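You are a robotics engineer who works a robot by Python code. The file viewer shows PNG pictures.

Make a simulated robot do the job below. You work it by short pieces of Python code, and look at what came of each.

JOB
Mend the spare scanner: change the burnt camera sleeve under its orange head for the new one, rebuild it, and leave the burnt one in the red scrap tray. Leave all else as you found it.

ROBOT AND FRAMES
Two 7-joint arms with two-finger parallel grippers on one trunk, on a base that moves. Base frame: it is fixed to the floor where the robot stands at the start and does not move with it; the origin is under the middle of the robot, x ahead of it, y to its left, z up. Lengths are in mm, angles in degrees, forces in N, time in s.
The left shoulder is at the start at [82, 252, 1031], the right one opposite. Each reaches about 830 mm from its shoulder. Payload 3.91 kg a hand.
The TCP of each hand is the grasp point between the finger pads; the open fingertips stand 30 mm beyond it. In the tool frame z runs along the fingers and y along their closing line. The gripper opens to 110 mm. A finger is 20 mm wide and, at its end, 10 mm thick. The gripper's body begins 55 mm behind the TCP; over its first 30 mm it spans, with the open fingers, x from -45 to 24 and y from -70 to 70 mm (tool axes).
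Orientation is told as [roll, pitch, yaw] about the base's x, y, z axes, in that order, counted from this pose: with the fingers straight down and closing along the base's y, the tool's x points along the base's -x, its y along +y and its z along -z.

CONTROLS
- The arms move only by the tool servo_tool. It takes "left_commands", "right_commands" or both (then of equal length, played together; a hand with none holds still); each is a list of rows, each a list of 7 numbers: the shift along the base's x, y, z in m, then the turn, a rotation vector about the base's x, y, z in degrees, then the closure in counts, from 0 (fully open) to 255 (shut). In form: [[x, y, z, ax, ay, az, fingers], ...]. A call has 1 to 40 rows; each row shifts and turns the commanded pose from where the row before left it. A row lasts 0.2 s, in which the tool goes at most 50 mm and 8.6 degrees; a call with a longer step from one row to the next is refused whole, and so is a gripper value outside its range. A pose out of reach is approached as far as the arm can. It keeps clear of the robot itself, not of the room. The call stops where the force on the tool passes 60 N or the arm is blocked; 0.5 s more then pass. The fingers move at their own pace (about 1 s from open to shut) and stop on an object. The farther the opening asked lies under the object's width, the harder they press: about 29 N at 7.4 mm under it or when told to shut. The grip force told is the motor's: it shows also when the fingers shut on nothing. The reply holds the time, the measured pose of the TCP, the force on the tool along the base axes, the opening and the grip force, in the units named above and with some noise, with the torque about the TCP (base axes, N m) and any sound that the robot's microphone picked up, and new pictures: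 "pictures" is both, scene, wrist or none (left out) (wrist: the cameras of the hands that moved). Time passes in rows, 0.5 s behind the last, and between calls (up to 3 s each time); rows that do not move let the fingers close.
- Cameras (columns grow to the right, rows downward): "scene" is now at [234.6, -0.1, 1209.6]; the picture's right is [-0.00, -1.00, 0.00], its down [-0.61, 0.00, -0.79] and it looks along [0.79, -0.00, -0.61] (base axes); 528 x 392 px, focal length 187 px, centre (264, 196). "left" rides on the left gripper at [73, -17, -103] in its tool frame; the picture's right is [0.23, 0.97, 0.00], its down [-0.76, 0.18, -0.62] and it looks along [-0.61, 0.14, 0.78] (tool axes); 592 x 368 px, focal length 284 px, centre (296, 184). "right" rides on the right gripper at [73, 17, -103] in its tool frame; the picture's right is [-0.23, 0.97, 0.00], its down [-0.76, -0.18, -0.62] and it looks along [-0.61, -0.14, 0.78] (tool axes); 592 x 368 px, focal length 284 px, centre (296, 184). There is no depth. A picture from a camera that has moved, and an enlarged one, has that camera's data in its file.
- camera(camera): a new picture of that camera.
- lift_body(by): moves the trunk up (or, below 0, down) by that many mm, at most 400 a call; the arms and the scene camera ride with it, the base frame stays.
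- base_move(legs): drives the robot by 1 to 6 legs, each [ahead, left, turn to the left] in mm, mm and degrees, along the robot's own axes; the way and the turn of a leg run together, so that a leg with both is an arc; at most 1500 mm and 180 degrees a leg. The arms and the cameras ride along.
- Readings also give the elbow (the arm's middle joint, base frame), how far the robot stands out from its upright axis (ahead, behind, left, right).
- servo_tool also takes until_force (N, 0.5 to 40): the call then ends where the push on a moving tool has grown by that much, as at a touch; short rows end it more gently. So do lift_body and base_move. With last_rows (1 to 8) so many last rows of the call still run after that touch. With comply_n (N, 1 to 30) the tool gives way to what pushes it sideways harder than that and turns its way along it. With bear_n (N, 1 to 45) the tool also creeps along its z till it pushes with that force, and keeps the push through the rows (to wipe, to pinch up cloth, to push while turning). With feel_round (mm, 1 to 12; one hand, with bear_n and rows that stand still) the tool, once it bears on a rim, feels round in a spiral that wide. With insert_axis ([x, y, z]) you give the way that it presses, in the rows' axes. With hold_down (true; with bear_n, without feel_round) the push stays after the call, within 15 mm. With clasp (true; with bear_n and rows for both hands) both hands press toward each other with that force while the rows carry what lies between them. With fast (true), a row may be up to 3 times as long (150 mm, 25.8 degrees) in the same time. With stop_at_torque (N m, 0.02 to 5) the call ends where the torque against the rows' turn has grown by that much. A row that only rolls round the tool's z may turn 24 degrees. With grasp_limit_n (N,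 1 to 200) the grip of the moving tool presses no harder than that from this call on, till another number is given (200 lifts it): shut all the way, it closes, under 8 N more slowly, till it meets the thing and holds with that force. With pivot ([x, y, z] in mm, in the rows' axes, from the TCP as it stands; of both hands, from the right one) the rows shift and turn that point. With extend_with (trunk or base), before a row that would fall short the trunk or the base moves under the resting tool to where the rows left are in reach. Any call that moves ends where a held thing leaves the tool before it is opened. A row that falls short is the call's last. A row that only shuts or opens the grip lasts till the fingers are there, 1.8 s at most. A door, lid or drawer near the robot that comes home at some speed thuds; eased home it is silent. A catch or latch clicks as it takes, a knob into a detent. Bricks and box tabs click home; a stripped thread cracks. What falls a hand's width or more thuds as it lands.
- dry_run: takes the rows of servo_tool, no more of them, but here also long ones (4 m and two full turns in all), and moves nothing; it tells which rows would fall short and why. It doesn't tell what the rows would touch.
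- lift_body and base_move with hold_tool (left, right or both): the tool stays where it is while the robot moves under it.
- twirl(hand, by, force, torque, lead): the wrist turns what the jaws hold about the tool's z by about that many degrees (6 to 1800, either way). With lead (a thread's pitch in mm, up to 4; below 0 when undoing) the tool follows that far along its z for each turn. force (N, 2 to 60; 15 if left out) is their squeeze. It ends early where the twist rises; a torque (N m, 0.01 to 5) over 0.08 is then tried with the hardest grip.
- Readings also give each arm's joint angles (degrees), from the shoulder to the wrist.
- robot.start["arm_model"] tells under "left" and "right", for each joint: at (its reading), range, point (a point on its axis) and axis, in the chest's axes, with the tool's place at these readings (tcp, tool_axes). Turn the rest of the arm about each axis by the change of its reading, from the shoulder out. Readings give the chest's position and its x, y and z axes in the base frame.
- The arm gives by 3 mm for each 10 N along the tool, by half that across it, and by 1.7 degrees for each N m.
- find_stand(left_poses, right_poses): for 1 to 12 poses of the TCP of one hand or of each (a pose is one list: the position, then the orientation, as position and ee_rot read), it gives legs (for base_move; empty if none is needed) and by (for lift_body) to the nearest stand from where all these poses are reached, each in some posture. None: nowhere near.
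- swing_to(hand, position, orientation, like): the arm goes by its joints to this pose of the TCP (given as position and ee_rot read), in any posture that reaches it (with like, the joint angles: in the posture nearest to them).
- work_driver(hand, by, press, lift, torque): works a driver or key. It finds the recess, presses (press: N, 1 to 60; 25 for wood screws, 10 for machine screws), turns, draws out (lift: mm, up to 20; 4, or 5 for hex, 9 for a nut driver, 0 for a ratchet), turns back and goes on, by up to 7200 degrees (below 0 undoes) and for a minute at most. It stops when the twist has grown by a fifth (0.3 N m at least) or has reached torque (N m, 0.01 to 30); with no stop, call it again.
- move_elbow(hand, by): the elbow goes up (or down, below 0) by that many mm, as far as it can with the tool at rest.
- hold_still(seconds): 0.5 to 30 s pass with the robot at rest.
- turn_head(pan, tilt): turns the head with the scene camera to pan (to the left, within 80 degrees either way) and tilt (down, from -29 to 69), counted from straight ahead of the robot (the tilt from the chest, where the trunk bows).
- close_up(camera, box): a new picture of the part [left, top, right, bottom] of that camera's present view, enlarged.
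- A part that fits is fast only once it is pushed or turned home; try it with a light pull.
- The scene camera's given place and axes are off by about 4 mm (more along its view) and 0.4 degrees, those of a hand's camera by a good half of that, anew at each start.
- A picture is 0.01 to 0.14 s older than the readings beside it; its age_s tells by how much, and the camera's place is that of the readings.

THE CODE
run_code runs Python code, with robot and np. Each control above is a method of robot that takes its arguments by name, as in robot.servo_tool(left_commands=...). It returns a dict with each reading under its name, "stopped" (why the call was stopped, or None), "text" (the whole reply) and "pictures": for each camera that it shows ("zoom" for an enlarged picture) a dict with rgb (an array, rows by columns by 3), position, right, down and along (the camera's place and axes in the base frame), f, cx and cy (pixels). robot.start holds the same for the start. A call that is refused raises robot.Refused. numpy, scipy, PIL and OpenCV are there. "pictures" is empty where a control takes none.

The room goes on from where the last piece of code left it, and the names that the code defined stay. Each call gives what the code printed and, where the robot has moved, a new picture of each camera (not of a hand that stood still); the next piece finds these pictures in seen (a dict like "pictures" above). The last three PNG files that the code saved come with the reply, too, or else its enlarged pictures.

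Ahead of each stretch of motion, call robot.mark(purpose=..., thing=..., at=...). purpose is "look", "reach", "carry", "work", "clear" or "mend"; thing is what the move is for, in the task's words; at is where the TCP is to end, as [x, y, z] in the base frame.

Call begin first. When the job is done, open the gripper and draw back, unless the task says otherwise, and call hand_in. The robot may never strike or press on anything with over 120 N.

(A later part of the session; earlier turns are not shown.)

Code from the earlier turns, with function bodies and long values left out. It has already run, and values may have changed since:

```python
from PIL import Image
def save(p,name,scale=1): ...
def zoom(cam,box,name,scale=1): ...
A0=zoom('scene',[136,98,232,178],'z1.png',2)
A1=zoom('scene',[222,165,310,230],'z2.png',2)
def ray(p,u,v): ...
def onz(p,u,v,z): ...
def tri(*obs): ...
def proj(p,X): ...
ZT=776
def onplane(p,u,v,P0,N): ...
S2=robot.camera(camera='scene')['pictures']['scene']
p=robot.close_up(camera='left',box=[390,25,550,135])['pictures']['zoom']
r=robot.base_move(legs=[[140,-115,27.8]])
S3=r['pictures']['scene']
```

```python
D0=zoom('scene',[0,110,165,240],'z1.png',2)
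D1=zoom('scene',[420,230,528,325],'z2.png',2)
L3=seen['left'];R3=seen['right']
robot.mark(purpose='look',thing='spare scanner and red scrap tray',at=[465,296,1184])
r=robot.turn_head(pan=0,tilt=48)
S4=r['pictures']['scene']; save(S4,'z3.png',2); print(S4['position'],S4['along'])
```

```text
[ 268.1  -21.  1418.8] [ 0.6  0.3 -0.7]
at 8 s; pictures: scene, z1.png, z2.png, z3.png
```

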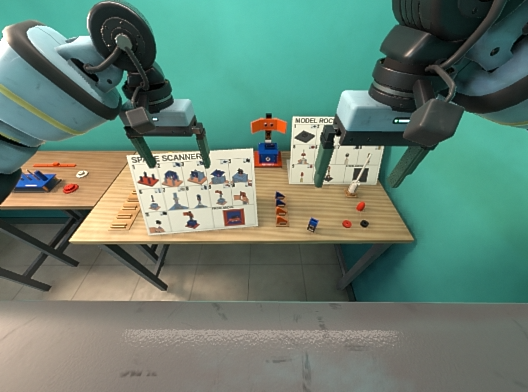

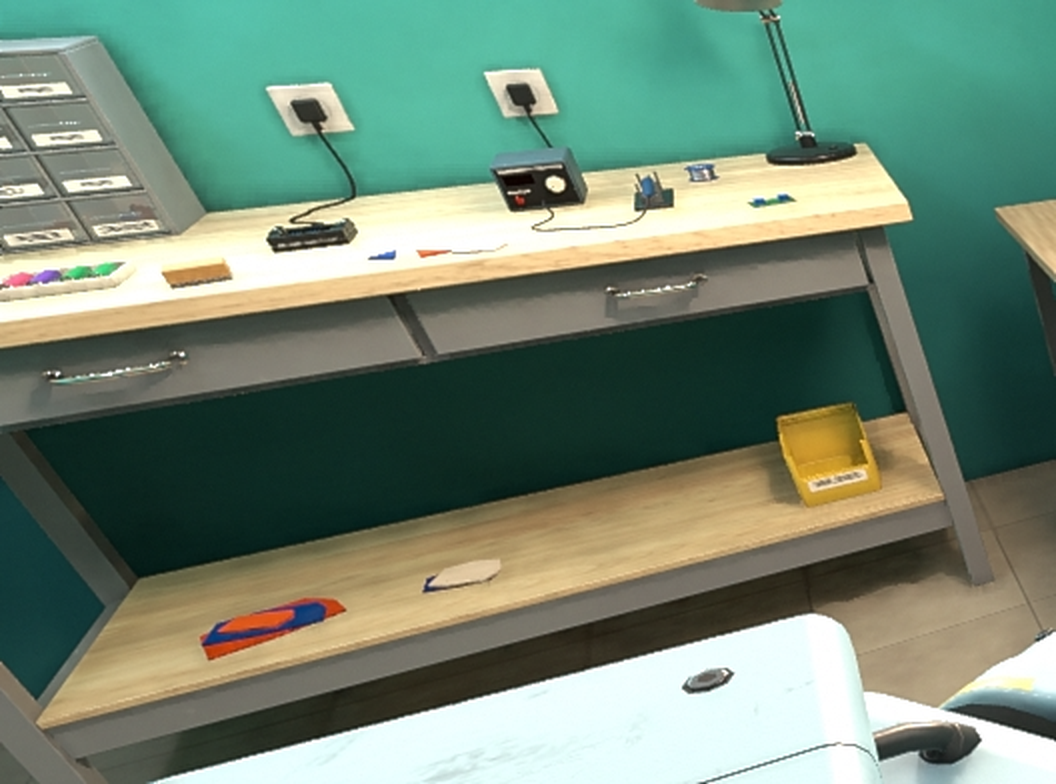

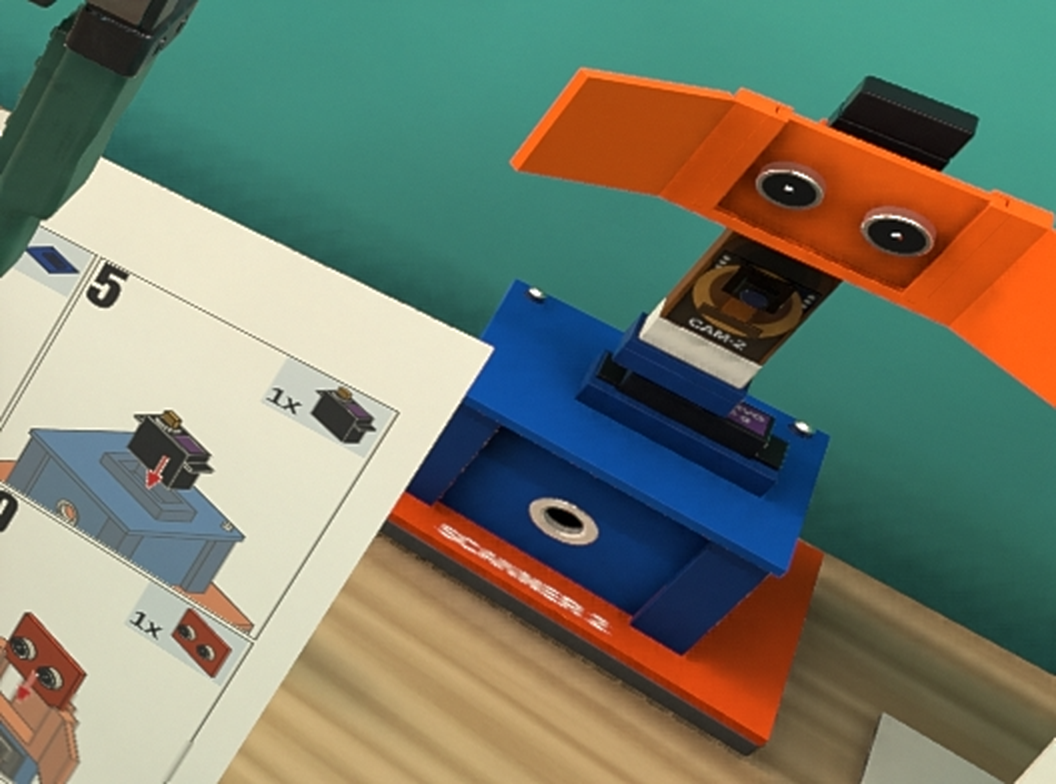

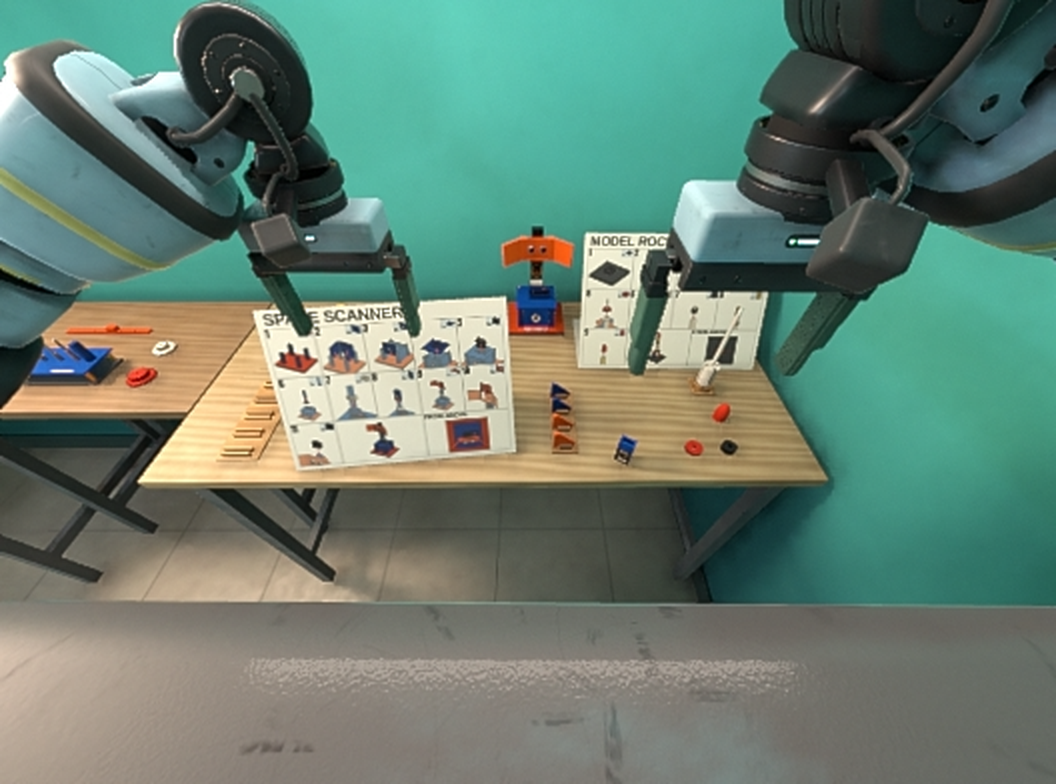

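```python
TH=np.radians(27.8)
RW=np.array([[np.cos(TH),-np.sin(TH),0],[np.sin(TH),np.cos(TH),0],[0,0,1]])  # table frame -> base
T=lambda x: RW.T@np.array(x,float)
Bf=lambda x: RW@np.array(x,float)
E0=zoom('scene',[224,108,312,173],'z1.png',2)
E1=zoom('scene',[110,135,270,245],'z2.png',2)
E2=zoom('scene',[262,180,350,245],'z3.png',2)
for n,(u,v) in dict(FL=(69.5,241),FR=(415,240),BL=(130,152),sheetBL=(148.5,235),sheetBR=(258,226),rockL=(289.5,183.5),rockR=(378,185),sleeve=(311,232),fin1=(276,226),fin2=(289,226),fin3=(276,196),fin4=(286,196)).items():
    print(n,T(onz(S4,u,v,ZT)))
print(T(onz(S4,166,290,0)),T(onz(S4,341,288,0)))
print(T([159.9,-78.1,0]))
```

```text
FL [573.6 596.8 776. ]
FR [ 579.7 -719.9  776. ]
BL [1151.   644.4  776. ]
sheetBL [599.9 307.  776. ]
sheetBR [ 641.7 -118.8  776. ]
rockL [ 887.7 -268.3  776. ]
rockR [ 877.8 -699.8  776. ]
sleeve [ 614.2 -328.5  776. ]
fin1 [ 641.8 -191.6  776. ]
fin2 [ 641.8 -244.1  776. ]
fin3 [ 804.9 -198.3  776. ]
fin4 [ 805.  -244.6  776. ]
[612.1 546.2   0. ] [ 626.9 -688.3    0. ]
[ 105.  -143.7    0. ]
at 8 s; pictures: z1.png, z2.png, z3.png
```

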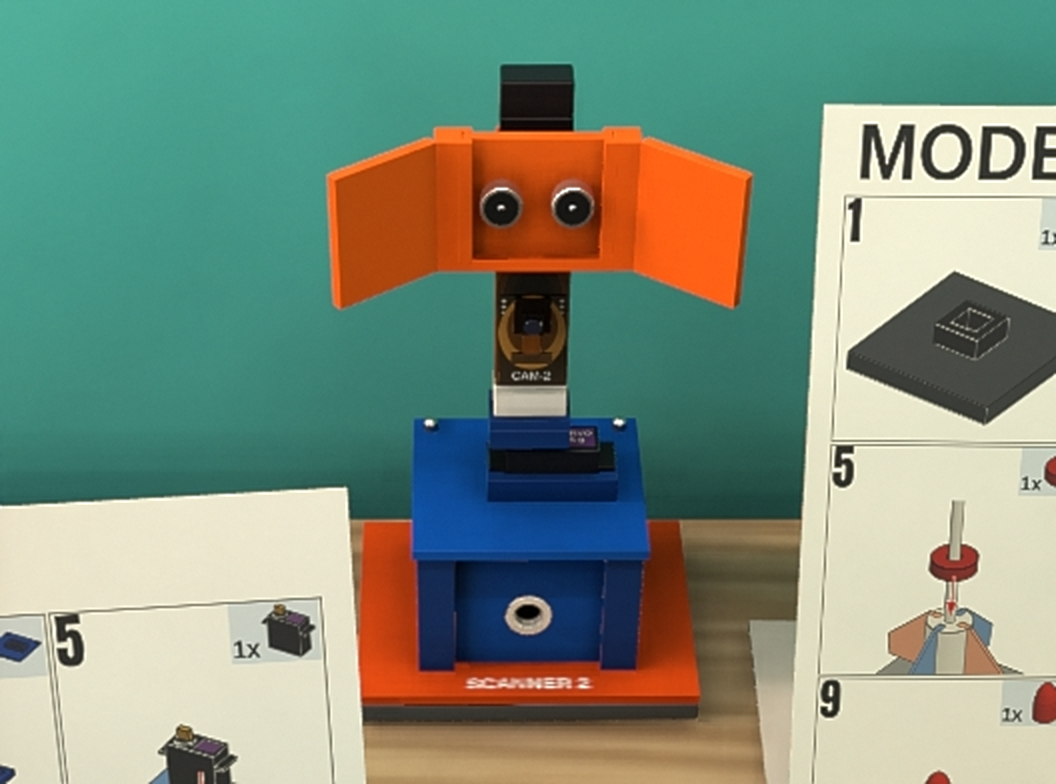

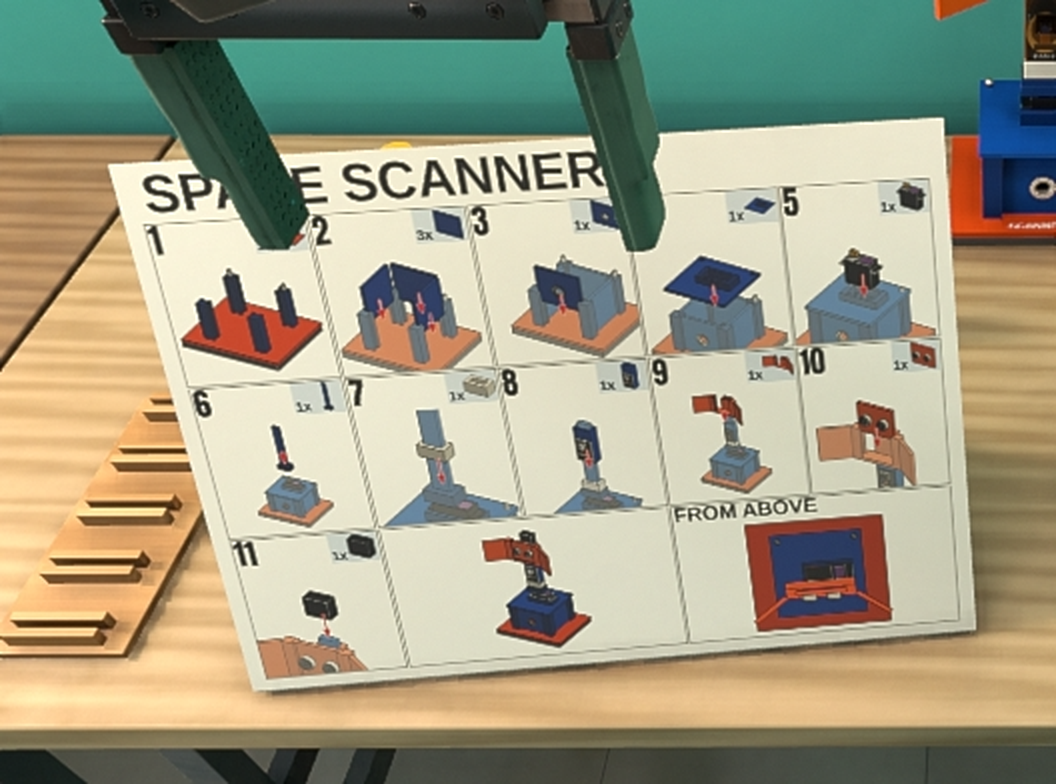

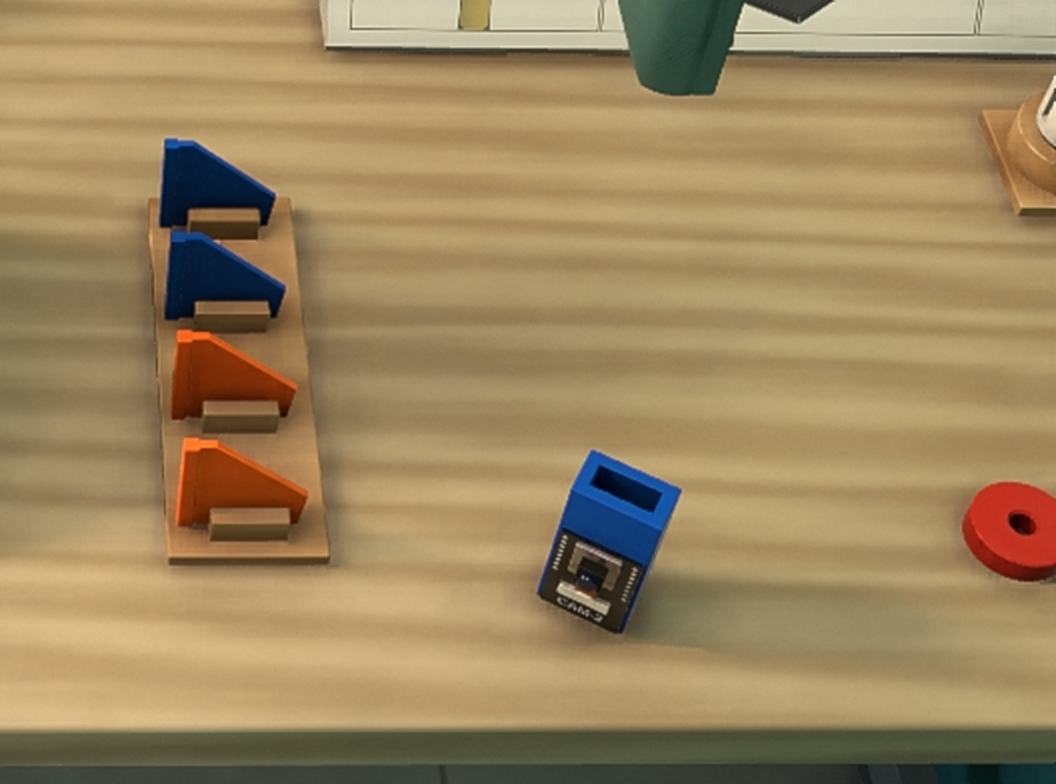

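```python
def t2(*obs):
    x,e=tri(*[(p,u/2,v/2) for p,u,v in obs]); return T(x),e
F=dict(eyeL=((A0,426,193),(D1,789,188),(E0,501,208)),eyeR=((A0,498,184),(D1,896,236),(E0,572,208)),
 wingLtop=((A0,230,165),(D1,582,69),(E0,329,176)),wingRtop=((A0,662,113),(E0,752,174)),wingRbot=((A0,685,252),(E0,738,309)),
 capTFL=((A0,389,80),(D1,865,86),(E0,500,83)),capTFR=((A0,464,73),(D1,975,129),(E0,574,83)),
 baseFR=((A0,773,678),(D1,757,755),(E0,697,718)),lidFR=((A0,677,521),(D1,786,568),(E0,650,552)),
 screwL=((A0,425,480),(D1,536,293),(E0,430,424)),screwR=((A0,613,443),(D1,802,428),(E0,619,423)),
 colTL=((A0,475,401),(D1,651,321),(E0,494,387)),colTR=((A0,549,391),(D1,760,368),(E0,567,387)),colBR=((A0,556,418),(D1,743,388),(E0,566,415)),
 sTBL=((A1,464,352),(E2,592,450)),sTBR=((A1,576,356),(E2,682,488)),sTFL=((A1,461,393),(E2,570,491)),sTFR=((A1,574,397),(E2,662,530)),sBFR=((A1,568,567),(E2,621,633)),sBFL=((A1,463,563),(E2,538,597)))
for k,v in F.items(): print(k,*t2(*v))
```

```text
eyeL [1020.3 -148.4 1008.1] [4.2, 6.5, 2.4]
eyeR [1018.4 -174.8 1008.7] [4.1, 6.4, 2.6]
wingLtop [1001.5  -86.2 1030. ] [4.1, 6.4, 2.4]
wingRtop [1000.9 -241.5 1032.3] [1.4, 1.4]
wingRbot [1000.4 -240.2  979.9] [0.6, 0.6]
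capTFL [1048.6 -148.2 1042.9] [4.2, 5.9, 1.8]
capTFR [1049.6 -175.3 1042.5] [4.4, 6.4, 2.0]
baseFR [ 995.3 -236.5  786.1] [3.7, 5.1, 1.5]
lidFR [1005.7 -210.8  865.5] [4.1, 6.7, 2.6]
screwL [1094.3 -118.2  869.4] [4.2, 6.7, 2.7]
screwR [1087.6 -200.9  873.7] [4.4, 7.2, 3.1]
colTL [1037.7 -145.6  920.6] [4.0, 7.6, 4.0]
colTR [1046.1 -176.1  916.8] [4.0, 6.7, 2.9]
colBR [1044.4 -176.   905.3] [3.9, 6.3, 2.6]
sTBL [ 633.8 -321.1  846.3] [1.4, 1.4]
sTBR [ 620.1 -347.1  845.2] [1.9, 1.9]
sTFL [ 617.8 -311.8  847.1] [1.7, 1.7]
sTFR [ 604.6 -337.9  845.4] [1.9, 1.9]
sBFR [ 605.  -337.6  784.9] [1.9, 1.9]
sBFL [ 617.4 -311.8  787.3] [1.3, 1.3]
at 8 s; pictures: none, as the robot has not moved
```

```python
robot.mark(purpose='reach',thing='spare scanner',at=list(np.array([527.3,-47.3,1236.6])+Bf([180,0,0])))
r=robot.base_move(legs=[[180,0,0]])
print(r['text'])
S5=r['pictures']['scene']; save(S5,'z1.png',2)
```

```text
time_s: 10.6
left_position: [620.7, 379.9, 1185.0]
left_ee_rot: [-0.1, -0.1, 28.0]
left_force: [0.1, -0.9, 0.6]
left_moment: [0.0, -0.03, -0.01]
left_opening: 110.2
left_finger_force: 0.0
left_joint angles: [100.8, 37.1, -63.8, 102.9, -85.5, 114.7, -113.4]
left_elbow: [385.8, 529.4, 1244.2]
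right_position: [682.7, 35.9, 1236.2]
right_ee_rot: [-0.1, 0.0, 27.8]
right_force: [0.1, 0.0, -0.2]
right_moment: [0.01, 0.01, 0.0]
right_opening: 109.8
right_finger_force: 0.1
right_joint angles: [109.1, 34.2, -61.5, 118.1, -68.4, 115.2, -89.8]
right_elbow: [784.3, -218.2, 1284.8]
trunk travel left (down, up): [-492.0, 22.0]
robot x, y, heading: [319.5, 7.1, 28.0]
stands out: [490.0, 280.0, 508.0, 492.0]
chest position: [320.7, 6.6, 1244.1]
chest axes: [[0.8625, 0.4573, -0.2167], [-0.4684, 0.8835, 0.0], [0.1915, 0.1015, 0.9762]]
head pan, tilt: [-0.1, 48.1]
at 11 s; pictures: scene, right, left, z1.png
```

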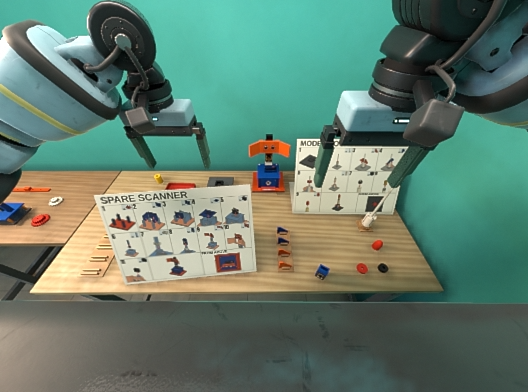

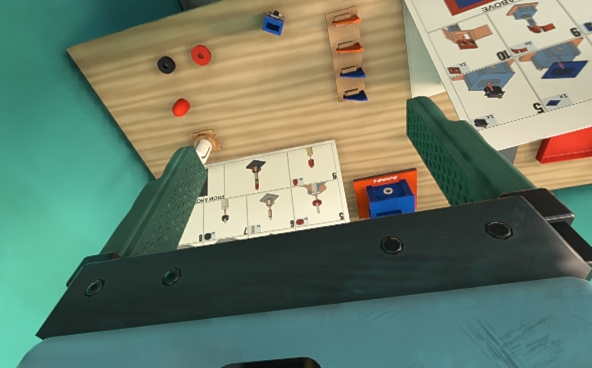

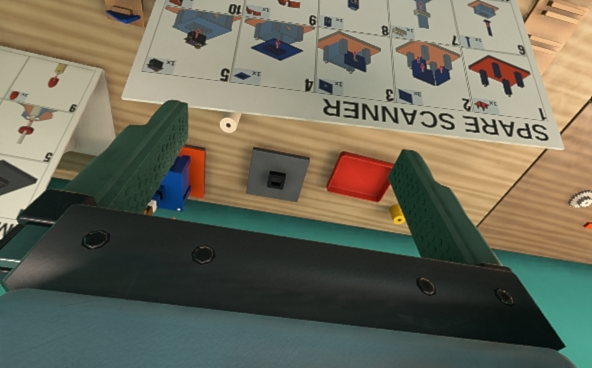

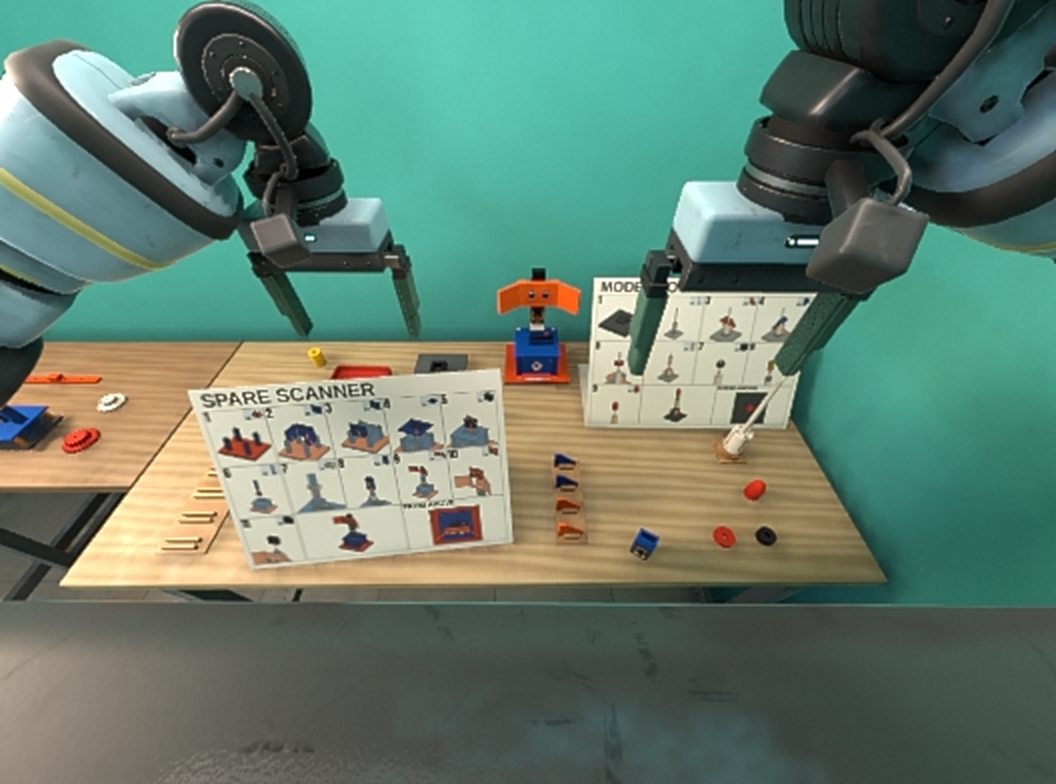

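```python
L5=seen['left'];R5=seen['right']
G0=zoom('left',[200,95,420,232],'z1.png',2)
G1=zoom('scene',[224,130,312,195],'z2.png',2)
G2=zoom('right',[330,0,592,225],'z3.png',2)
ZT=780
for n,(u,v) in dict(tr1=(342,152),tr2=(394,163),tr3=(380,202),tr4=(327,190),pl1=(253,148),pl2=(310,157),pl3=(297,202),pl4=(246,192),yel=(398,210),wall=(300,215)).items():
    print(n,T(onz(L5,u,v,ZT+8)))
print('sheetTR',t2((L5,244,199),(S5,500,369),(R5,955,311)))
print('sheetTL',t2((L5,1127,298),(S5,189,391)))
print('rockTL',t2((S4,585,233),(S5,594,278),(A0,709,46)))
print('tray BL',t2((L5,654,380),(S5,391,367),(R5,1078,326)))
```

```text
tr1 [937.8 192.  788. ]
tr2 [938.4 308.4 788. ]
tr3 [1049.2  325.2  788. ]
tr4 [1042.8  192.1  788. ]
pl1 [970.6  11.9 788. ]
pl2 [964.9 130.9 788. ]
pl3 [1094.7  133.9  788. ]
pl4 [1091.6   12.4  788. ]
yel [1063.5  378.3  788. ]
wall [1135.   151.1  788. ]
sheetTR (array([ 783.8, -100.6, 1044.8]), [1.2, 2.5, 1.9])
sheetTL (array([ 732.3,  302.9, 1057.3]), [1.8, 1.8])
rockTL (array([1015.7, -265.3, 1051. ]), [0.7, 2.2, 2.9])
tray BL (array([1034.4,  184.6,  800.8]), [3.6, 5.3, 2.8])
at 11 s; pictures: z1.png, z2.png, z3.png
```

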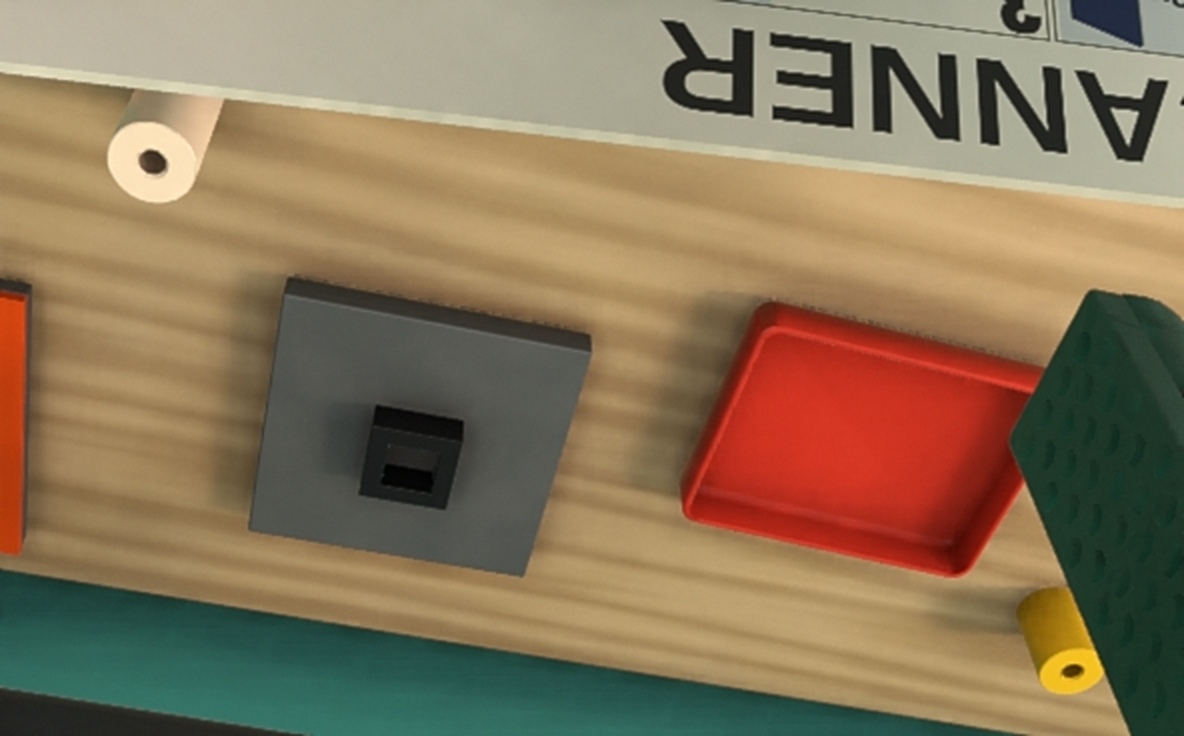

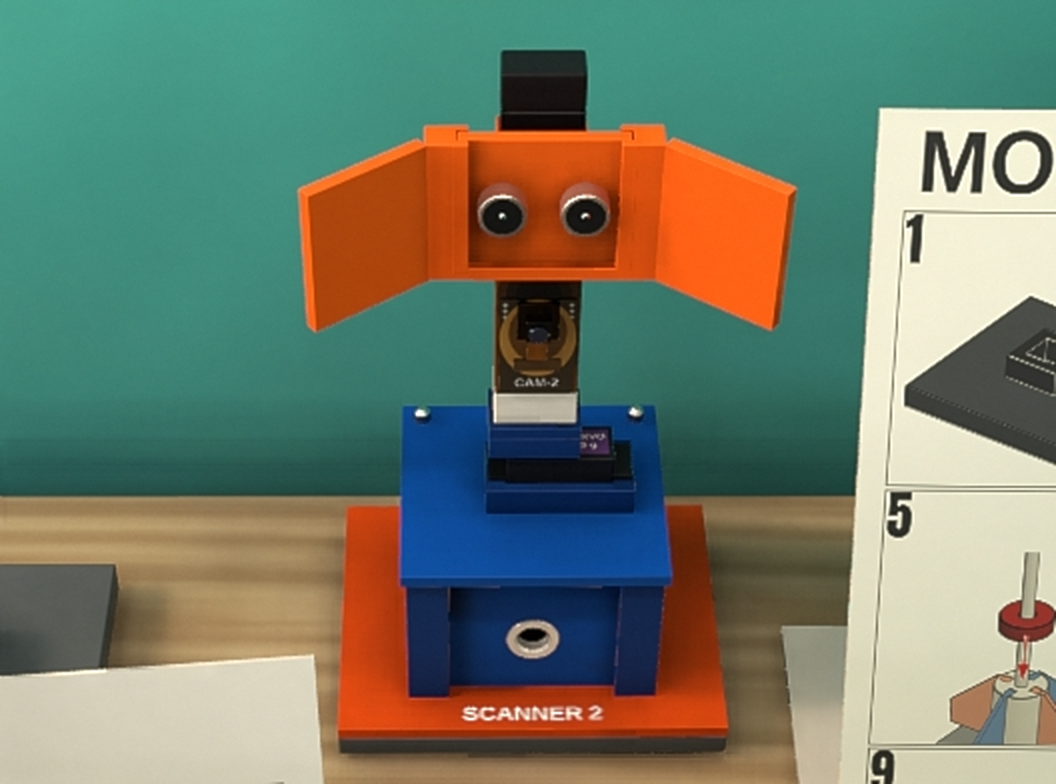

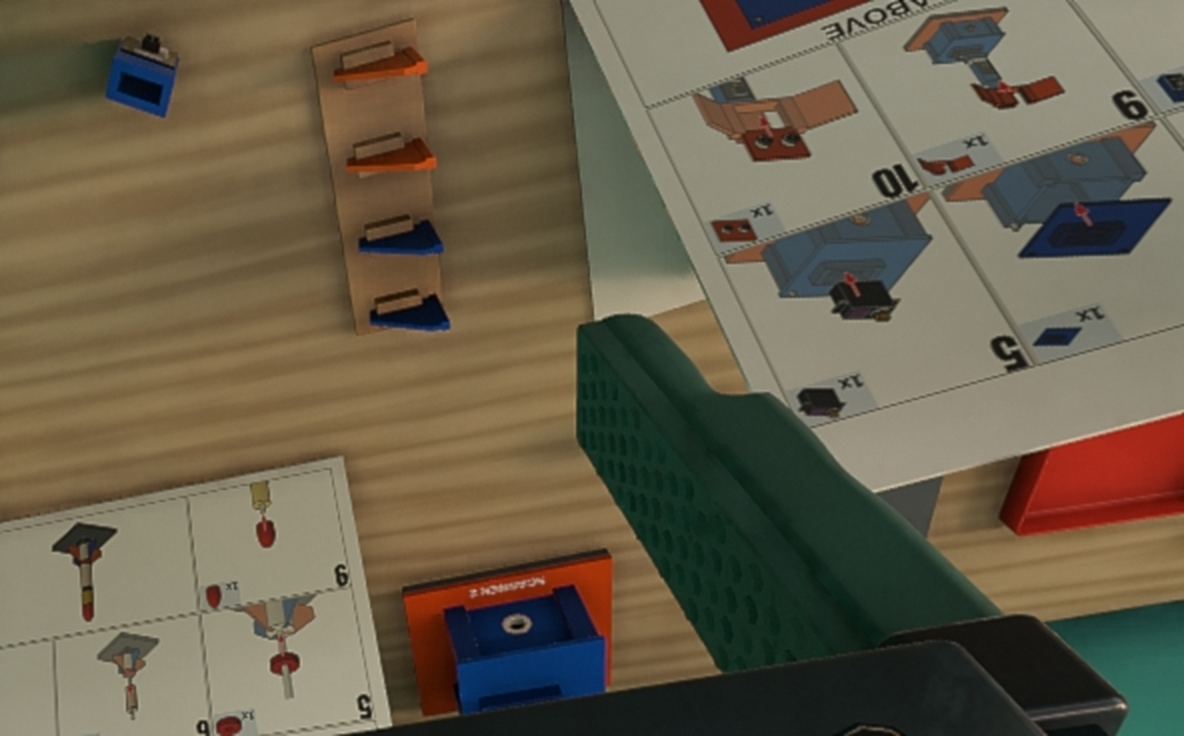

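```python
from scipy.spatial.transform import Rotation as Rot
from scipy.optimize import least_squares
AM=robot.start['arm_model']
R00=np.diag([-1.,1,-1])
def eeR(e): return Rot.from_euler('xyz',e,degrees=True).as_matrix()@R00   # tool axes (columns) in base
def R2e(R): return Rot.from_matrix(R@R00.T).as_euler('xyz',degrees=True)
def Rz(a): return Rot.from_euler('z',a,degrees=True).as_matrix()
def Ry(a): return Rot.from_euler('y',a,degrees=True).as_matrix()
def Rx(a): return Rot.from_euler('x',a,degrees=True).as_matrix()
def top(pitch,yaw=0): return Rz(yaw)@Ry(-pitch)@Rz(180)@R00     # camera on top, table frame
def und(pitch,yaw=0): return Rz(yaw)@Ry(-pitch)@R00
def fk(h,q,cp=np.zeros(3),cR=np.eye(3)):
    m=AM[h];R=np.eye(3);t=np.zeros(3);pts=[]
    for i in range(7):
        p=np.array(m['point'][i]);a=np.array(m['axis'][i]);a=a/np.linalg.norm(a)
        pts.append(cp+cR@(R@p+t))
        Ri=Rot.from_rotvec(a*np.radians(q[i]-m['at'][i])).as_matrix()
        t=t+R@(p-Ri@p);R=R@Ri
    return cp+cR@(R@np.array(m['tcp'])+t),cR@R@np.array(m['tool_axes']).T,np.array(pts)
def chest(r): return T(r['chest position']),RW.T@np.array(r['chest axes']).T
last=r
cp,cR=chest(r)
for h in('left','right'):
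    x,R,p=fk(h,r[h+'_joint angles'],cp,cR); print(x,T(r[h+'_position']),R2e(RW@R)); print(p)
    print(np.linalg.norm(p[3]-p[1]),np.linalg.norm(p[5]-p[3]),np.linalg.norm(x-p[5]))
def dry(h,wps,r=None):
    r=r or last
    p=T(r[h+'_position']);R=RW.T@eeR(r[h+'_ee_rot']);rows=[]
    for p1,R1 in wps:
        p1=np.array(p1,float)
        rows.append([*(Bf(p1-p)/1000),*Bf(Rot.from_matrix(R1@R.T).as_rotvec(degrees=True)),0]);p=p1;R=R1
    rows=[[float(v) for v in w] for w in rows]
    return robot.dry_run(**{h+'_commands':rows})
d=dry('right',[([700,-280,1230],Rz(-90)@R00),([760,-280,1220],top(0)),([700,-144,700],top(0))]+[([n,-144,700],top(0)) for n in range(640,380,-20)])
print(d)
```

```text
[ 726.3   45.5 1185.6] [ 726.2   46.6 1185. ] [-0.1 -0.1 28.1]
[[ 305.9   38.3 1239.8]
 [ 305.7  108.3 1239.8]
 [ 385.2  168.7 1237.4]
 [ 587.3  288.3 1244.6]
 [ 650.1  219.4 1288. ]
 [ 726.1   45.8 1375.7]
 [ 726.2   45.7 1320.6]]
334.19047584765406 308.6484763169007 190.00852221157652
[ 620.3 -287.  1237.4] [ 620.6 -286.6 1236.2] [-0.2 -0.  27.9]
[[ 306.7 -325.7 1239.8]
 [ 306.9 -395.7 1239.8]
 [ 389.  -451.6 1249.3]
 [ 593.8 -560.3 1287.3]
 [ 621.3 -475.8 1338.9]
 [ 620.3 -286.5 1427.4]
 [ 620.3 -286.7 1372.3]]
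334.1895741838424 308.7129184593672 189.9816508773041
{'stopped': None, 'text': 'every row is in reach', 'every row is in reach': '', 'pictures': {}}
at 11 s; pictures: scene
```

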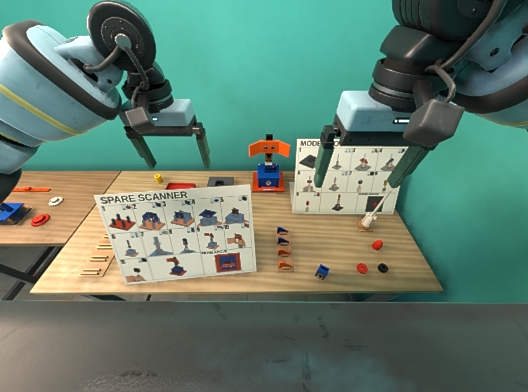

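```python
print(T([319.5,7.1,0]))
for z in (900,800,700,600,500):
    ns=list(range(560,240,-20))
    d=dry('right',[([700,-280,1230],Rz(-90)@R00),([760,-280,1220],top(0)),([580,-144,z],top(0))]+[([n,-144,z],top(0)) for n in ns])
    print(z,d['text'][:420]);print()
ns=list(range(560,240,-20))
d=dry('right',[([700,-280,1230],Rz(-90)@R00),([760,-280,1220],top(0)),([580,-144,780],top(0)),([540,-144,770],top(-60))]+[([n,-144,770],top(-60)) for n in range(520,240,-20)])
print(d['text'][:420])
```

```text
[ 285.9 -142.7    0. ]
900 right hand would fall short: row 12, 13, 14, 15, 16, 17, 18, 19 (row 12: the arm would meet the robot's body; short by 9.0 mm and 0.0 degrees; no clear posture reaches the last pose from here; it does with the base -200.0 mm ahead and 0.0 to the left; with extend_with the robot looks for a place from which the rows are in reach)

800 right hand would fall short: row 13, 14, 15, 16, 17, 18, 19 (row 13: the arm would meet the robot's body; short by 7.0 mm and 0.0 degrees; no clear posture reaches the last pose from here; it does with the base -141.0 mm ahead and 141.0 to the left; with extend_with the robot looks for a place from which the rows are in reach)

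700 right hand would fall short: row 14, 15, 16, 17, 18, 19 (row 14: the arm would meet the robot's body; short by 5.0 mm and 0.0 degrees; no clear posture reaches the last pose from here; it does with the base -141.0 mm ahead and 141.0 to the left; with extend_with the robot looks for a place from which the rows are in reach)

600 right hand would fall short: row 16, 17, 18, 19 (row 16: the arm would meet the robot's body; short by 20.0 mm and 0.0 degrees; no clear posture reaches the last pose from here; it does with the base -100.0 mm ahead and 0.0 to the left; with extend_with the robot looks for a place from which the rows are in reach)

500 right hand would fall short: row 3, 4, 5, 6, 7, 14, 15, 16, 17, 18, 19 (row 3: the arm would meet the robot's body; short by 33.0 mm and 0.0 degrees; no clear posture reaches the last pose from here; it does with the base -141.0 mm ahead and 141.0 to the left; with extend_with the robot looks for a place from which the rows are in reach)

right hand would fall short: row 17, 18 (row 17: the arm would meet the robot's body; short by 20.0 mm and 0.0 degrees; no clear posture reaches the last pose from here; it does with the base -71.0 mm ahead and 71.0 to the left; with extend_with the robot looks for a place from which the rows are in reach)
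at 11 s; pictures: scene
```

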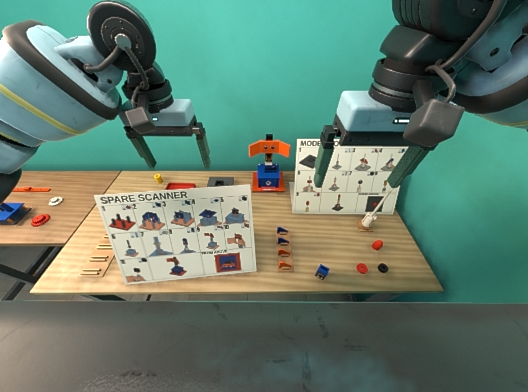

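```python
b0=np.array([285.9,-142.7,0])
for nb,tb in [(420,-100),(450,-100),(470,-100),(450,-60),(450,-140)]:
    s=np.array([nb,tb,0])-b0
    W=[([900,-220,1200],top(15,90)),([1045,-162,1130],top(30)),([1045,-162,1055],top(30)),([1045,-162,1110],top(30)),([850,-300,1080],top(30)),([740,-450,815],top(30)),([800,-380,1000],top(30)),([820,-370,835],top(30)),([720,-370,950],top(30,-10)),([610,-325,910],top(30,-28)),([610,-325,835],top(30,-28)),([640,-325,950],top(30,-28)),([850,-260,1100],top(30,-10)),([1045,-162,1110],top(30)),([1045,-162,970],top(30))]
    d=dry('right',[(np.array(p)-s,R) for p,R in W]); print(nb,tb,'R',d['text'][:300])
    W=[([900,100,1190],top(15,-90)),([950,100,1180],top(30)),([1045,-162,1110],top(30)),([1045,-162,965],top(30)),([1045,-162,1120],top(30)),([986,250,1100],top(30,60)),([986,250,835],top(30,60))]
    d=dry('left',[(np.array(p)-s,R) for p,R in W]); print(nb,tb,'L',d['text'][:300])
```

```text
420 -100 R right hand would fall short: row 9, 10, 11, 12, 13 (row 9: joint 4 at its end (1 is at the shoulder); short by 35.0 mm and 2.0 degrees; another posture of the arm reaches the last pose; with extend_with the robot looks for a place from which the rows are in reach)
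420 -100 L every row is in reach
450 -100 R right hand would fall short: row 6, 7, 9, 10, 11, 12, 13 (row 6: joint 5 at its end (1 is at the shoulder); short by 65.0 mm and 0.0 degrees; another posture of the arm reaches the last pose; with extend_with the robot looks for a place from which the rows are in reach)
450 -100 L every row is in reach
470 -100 R right hand would fall short: row 6, 7, 8, 9, 10, 11, 12, 13, 14 (row 6: joint 4 at its end (1 is at the shoulder); short by 290.0 mm and 0.0 degrees; another posture of the arm reaches the last pose; with extend_with the robot looks for a place from which the rows are in reach)
470 -100 L every row is in reach
450 -60 R right hand would fall short: row 6, 9, 10, 11, 12, 13, 14 (row 6: joint 5 at its end (1 is at the shoulder); short by 54.0 mm and 0.0 degrees; another posture of the arm reaches the last pose; with extend_with the robot looks for a place from which the rows are in reach)
450 -60 L every row is in reach
450 -140 R right hand would fall short: row 6, 7, 9, 10, 11, 12, 13 (row 6: joint 5 at its end (1 is at the shoulder); short by 76.0 mm and 0.0 degrees; another posture of the arm reaches the last pose; with extend_with the robot looks for a place from which the rows are in reach)
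450 -140 L every row is in reach
at 11 s; pictures: scene
```

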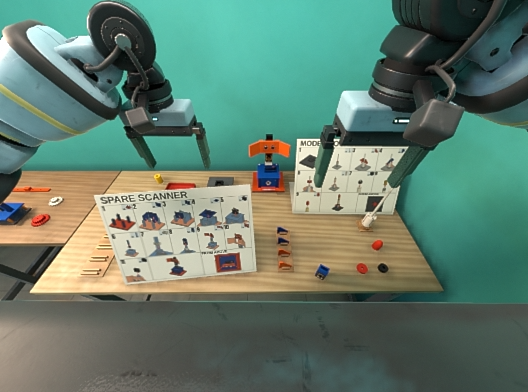

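```python
cR0=cR.copy(); cp0=cp-b0
def ik(h,p,R,base,q0,sw=None,cz=0):
    c=cp0+np.array([base[0],base[1],cz]); rg=np.array(AM[h]['range'])
    sg=1 if h=='left' else -1
    def f(q):
        x,Rq,P=fk(h,q,c,cR0)
        e=[*(x-p),*(Rot.from_matrix(Rq@R.T).as_rotvec()*300)]
        if sw is not None: e.append((swivel(P,sg)-sw)*0.5)
        e+=list((q-q0)*0.003)
        return e
    s=least_squares(f,np.clip(q0,rg[:,0]+.01,rg[:,1]-.01),bounds=(rg[:,0],rg[:,1]))
    x,Rq,P=fk(h,s.x,c,cR0)
    return s.x,np.linalg.norm(s.fun[:6]),P,swivel(P,sg)
def swivel(P,sg):
    a=P[5]-P[1];a/=np.linalg.norm(a);o=np.array([0,sg,0.]);o-=a*(a@o);o/=np.linalg.norm(o);u=np.cross(a,o)*sg
    e=P[3]-P[1];return np.degrees(np.arctan2(e@u,e@o))
qR=np.array([109,34,-61,118,-68,100,90.]);qL=np.array([100,37,-64,103,-85,100,67.])
for base in [(400,-100),(450,-100)]:
  for nm,p,R in [('cap',[1045,-162,1055],top(30)),('slv',[1045,-162,965],top(30)),('new',[610,-325,835],top(30,-28)),('newup',[660,-325,900],top(30,-28)),('head',[820,-370,835],top(30)),('capdn',[740,-450,815],top(30))]:
    for sw in(-60,-30,0,30):
        q,e,P,s=ik('right',np.array(p,float),R,base,qR,sw); print(base,nm,sw,q.round(),round(e,1),P[3].round(),round(s))
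```

```text
(400, -100) cap -60 [  73.   -1.  -36.   69. -164.   94.   34.] 0.0 [ 721. -327. 1095.] -59
(400, -100) cap -30 [  84.    9.  -62.   69. -140.   86.   49.] 0.0 [ 742. -379. 1150.] -30
(400, -100) cap 0 [ 100.   13.  -90.   69. -117.   72.   60.] 0.0 [ 752. -398. 1227.] 0
(400, -100) cap 30 [ 116.    9. -118.   69.  -95.   56.   65.] 0.0 [ 748. -379. 1305.] 30
(400, -100) slv -60 [  67.    0.  -41.   65. -164.   83.   37.] 0.6 [ 704. -335. 1062.] -53
(400, -100) slv -30 [  76.    8.  -62.   65. -147.   78.   48.] 0.0 [ 725. -371. 1102.] -30
(400, -100) slv 0 [  91.   12.  -90.   65. -126.   66.   61.] 0.0 [ 746. -390. 1172.] 0
(400, -100) slv 30 [ 106.    8. -118.   65. -105.   51.   69.] 0.0 [ 755. -371. 1245.] 30
(400, -100) new -60 [  71.   42. -122.  141. -164.  103.  140.] 17.8 [ 638. -556. 1086.] 25
(400, -100) new -30 [  74.   40. -127.  141. -164.  102.  144.] 12.7 [ 650. -547. 1094.] 29
(400, -100) new 0 [  77.   38. -132.  141. -164.  102.  148.] 7.4 [ 663. -538. 1102.] 34
(400, -100) new 30 [  80.   35. -137.  141. -164.  101.  153.] 2.0 [ 676. -526. 1111.] 39
(400, -100) newup -60 [  47.   49.  -80.  144. -164.  111.  110.] 14.4 [ 564. -583. 1044.] -7
(400, -100) newup -30 [  51.   49.  -85.  144. -164.  110.  113.] 11.5 [ 574. -584. 1053.] -3
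(400, -100) newup 0 [  55.   49.  -91.  144. -164.  109.  117.] 10.3 [ 585. -584. 1063.] 1
(400, -100) newup 30 [  91.   40. -128.  144. -151.   98.  144.] 10.2 [ 683. -547. 1166.] 30
(400, -100) head -60 [  14.   32.  -21.  117. -164.   78.   32.] 2.1 [ 459. -520.  953.] -52
(400, -100) head -30 [  27.   47.  -42.  117. -159.   72.   51.] 0.0 [ 503. -584. 1012.] -30
(400, -100) head 0 [  64.   58.  -90.  117. -155.   61.   77.] 0.0 [ 581. -618. 1114.] 0
(400, -100) head 30 [ 101.   47. -137.  117. -157.   51.  107.] 0.0 [ 661. -584. 1213.] 30
(400, -100) capdn -60 [  -9.   33.   -1.  123. -160.   68.   20.] 0.0 [ 349. -536.  970.] -60
(400, -100) capdn -30 [  -1.   58.  -23.  123. -160.   59.   49.] 0.0 [ 405. -630. 1053.] -30
(400, -100) capdn 0 [  40.   73.  -75.  123. -164.   51.   76.] 1.7 [ 486. -664. 1135.] -4
(400, -100) capdn 30 [  70.   73. -108.  123. -164.   49.   85.] 8.3 [ 521. -663. 1166.] 5
(450, -100) cap -60 [  67.    2.  -37.   84. -164.  102.   38.] 0.1 [ 755. -344. 1064.] -59
(450, -100) cap -30 [  81.   14.  -61.   84. -141.   93.   56.] 0.0 [ 783. -406. 1131.] -30
(450, -100) cap 0 [ 100.   18.  -90.   84. -120.   77.   69.] 0.0 [ 796. -429. 1226.] 0
(450, -100) cap 30 [ 119.   14. -119.   84. -101.   58.   77.] 0.0 [ 791. -406. 1322.] 30
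(450, -100) slv -60 [  61.    5.  -43.   81. -164.   91.   42.] 0.8 [ 734. -360. 1034.] -51
(450, -100) slv -30 [  71.   13.  -61.   81. -149.   85.   54.] 0.0 [ 760. -400. 1079.] -30
(450, -100) slv 0 [  90.   17.  -90.   81. -130.   72.   70.] 0.0 [ 789. -423. 1167.] 0
(450, -100) slv 30 [ 108.   13. -119.   81. -112.   55.   81.] 0.0 [ 801. -400. 1258.] 30
(450, -100) new -60 [  73.   32. -135.  144. -164.  109.  156.] 19.0 [ 715. -513. 1078.] 40
(450, -100) new -30 [  75.   30. -139.  144. -164.  108.  159.] 14.2 [ 724. -503. 1082.] 43
(450, -100) new 0 [  77.   28. -142.  144. -164.  108.  163.] 9.2 [ 733. -493. 1087.] 47
(450, -100) new 30 [  79.   26. -146.  144. -164.  107.  166.] 4.2 [ 742. -481. 1092.] 51
(450, -100) newup -60 [  57.   44.  -99.  144. -164.  114.  125.] 38.9 [ 648. -564. 1051.] 7
(450, -100) newup -30 [  60.   44. -104.  144. -164.  113.  128.] 37.6 [ 659. -561. 1058.] 11
(450, -100) newup 0 [  64.   43. -109.  144. -164.  112.  132.] 36.8 [ 670. -558. 1066.] 15
(450, -100) newup 30 [  79.   37. -125.  144. -157.  108.  146.] 36.7 [ 722. -531. 1110.] 30
(450, -100) head -60 [   8.   39.  -23.  125. -164.   77.   39.] 6.2 [ 478. -553.  972.] -46
(450, -100) head -30 [  17.   50.  -39.  125. -164.   73.   54.] 0.0 [ 514. -595. 1014.] -30
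(450, -100) head 0 [  59.   62.  -90.  125. -162.   65.   82.] 0.0 [ 606. -631. 1113.] 0
(450, -100) head 30 [ 100.   50. -140.  125. -164.   57.  111.] 0.5 [ 697. -597. 1207.] 29
(450, -100) capdn -60 [ -20.   34.    2.  130. -161.   65.   22.] 0.0 [ 350. -541.  991.] -60
(450, -100) capdn -30 [ -16.   57.  -13.  130. -164.   57.   48.] 2.0 [ 406. -627. 1061.] -34
(450, -100) capdn 0 [  -9.   67.  -24.  129. -164.   55.   59.] 8.8 [ 445. -654. 1097.] -22
(450, -100) capdn 30 [   6.   74.  -41.  129. -164.   53.   68.] 15.1 [ 481. -667. 1127.] -13
at 11 s; pictures: none, as the robot has not moved
```

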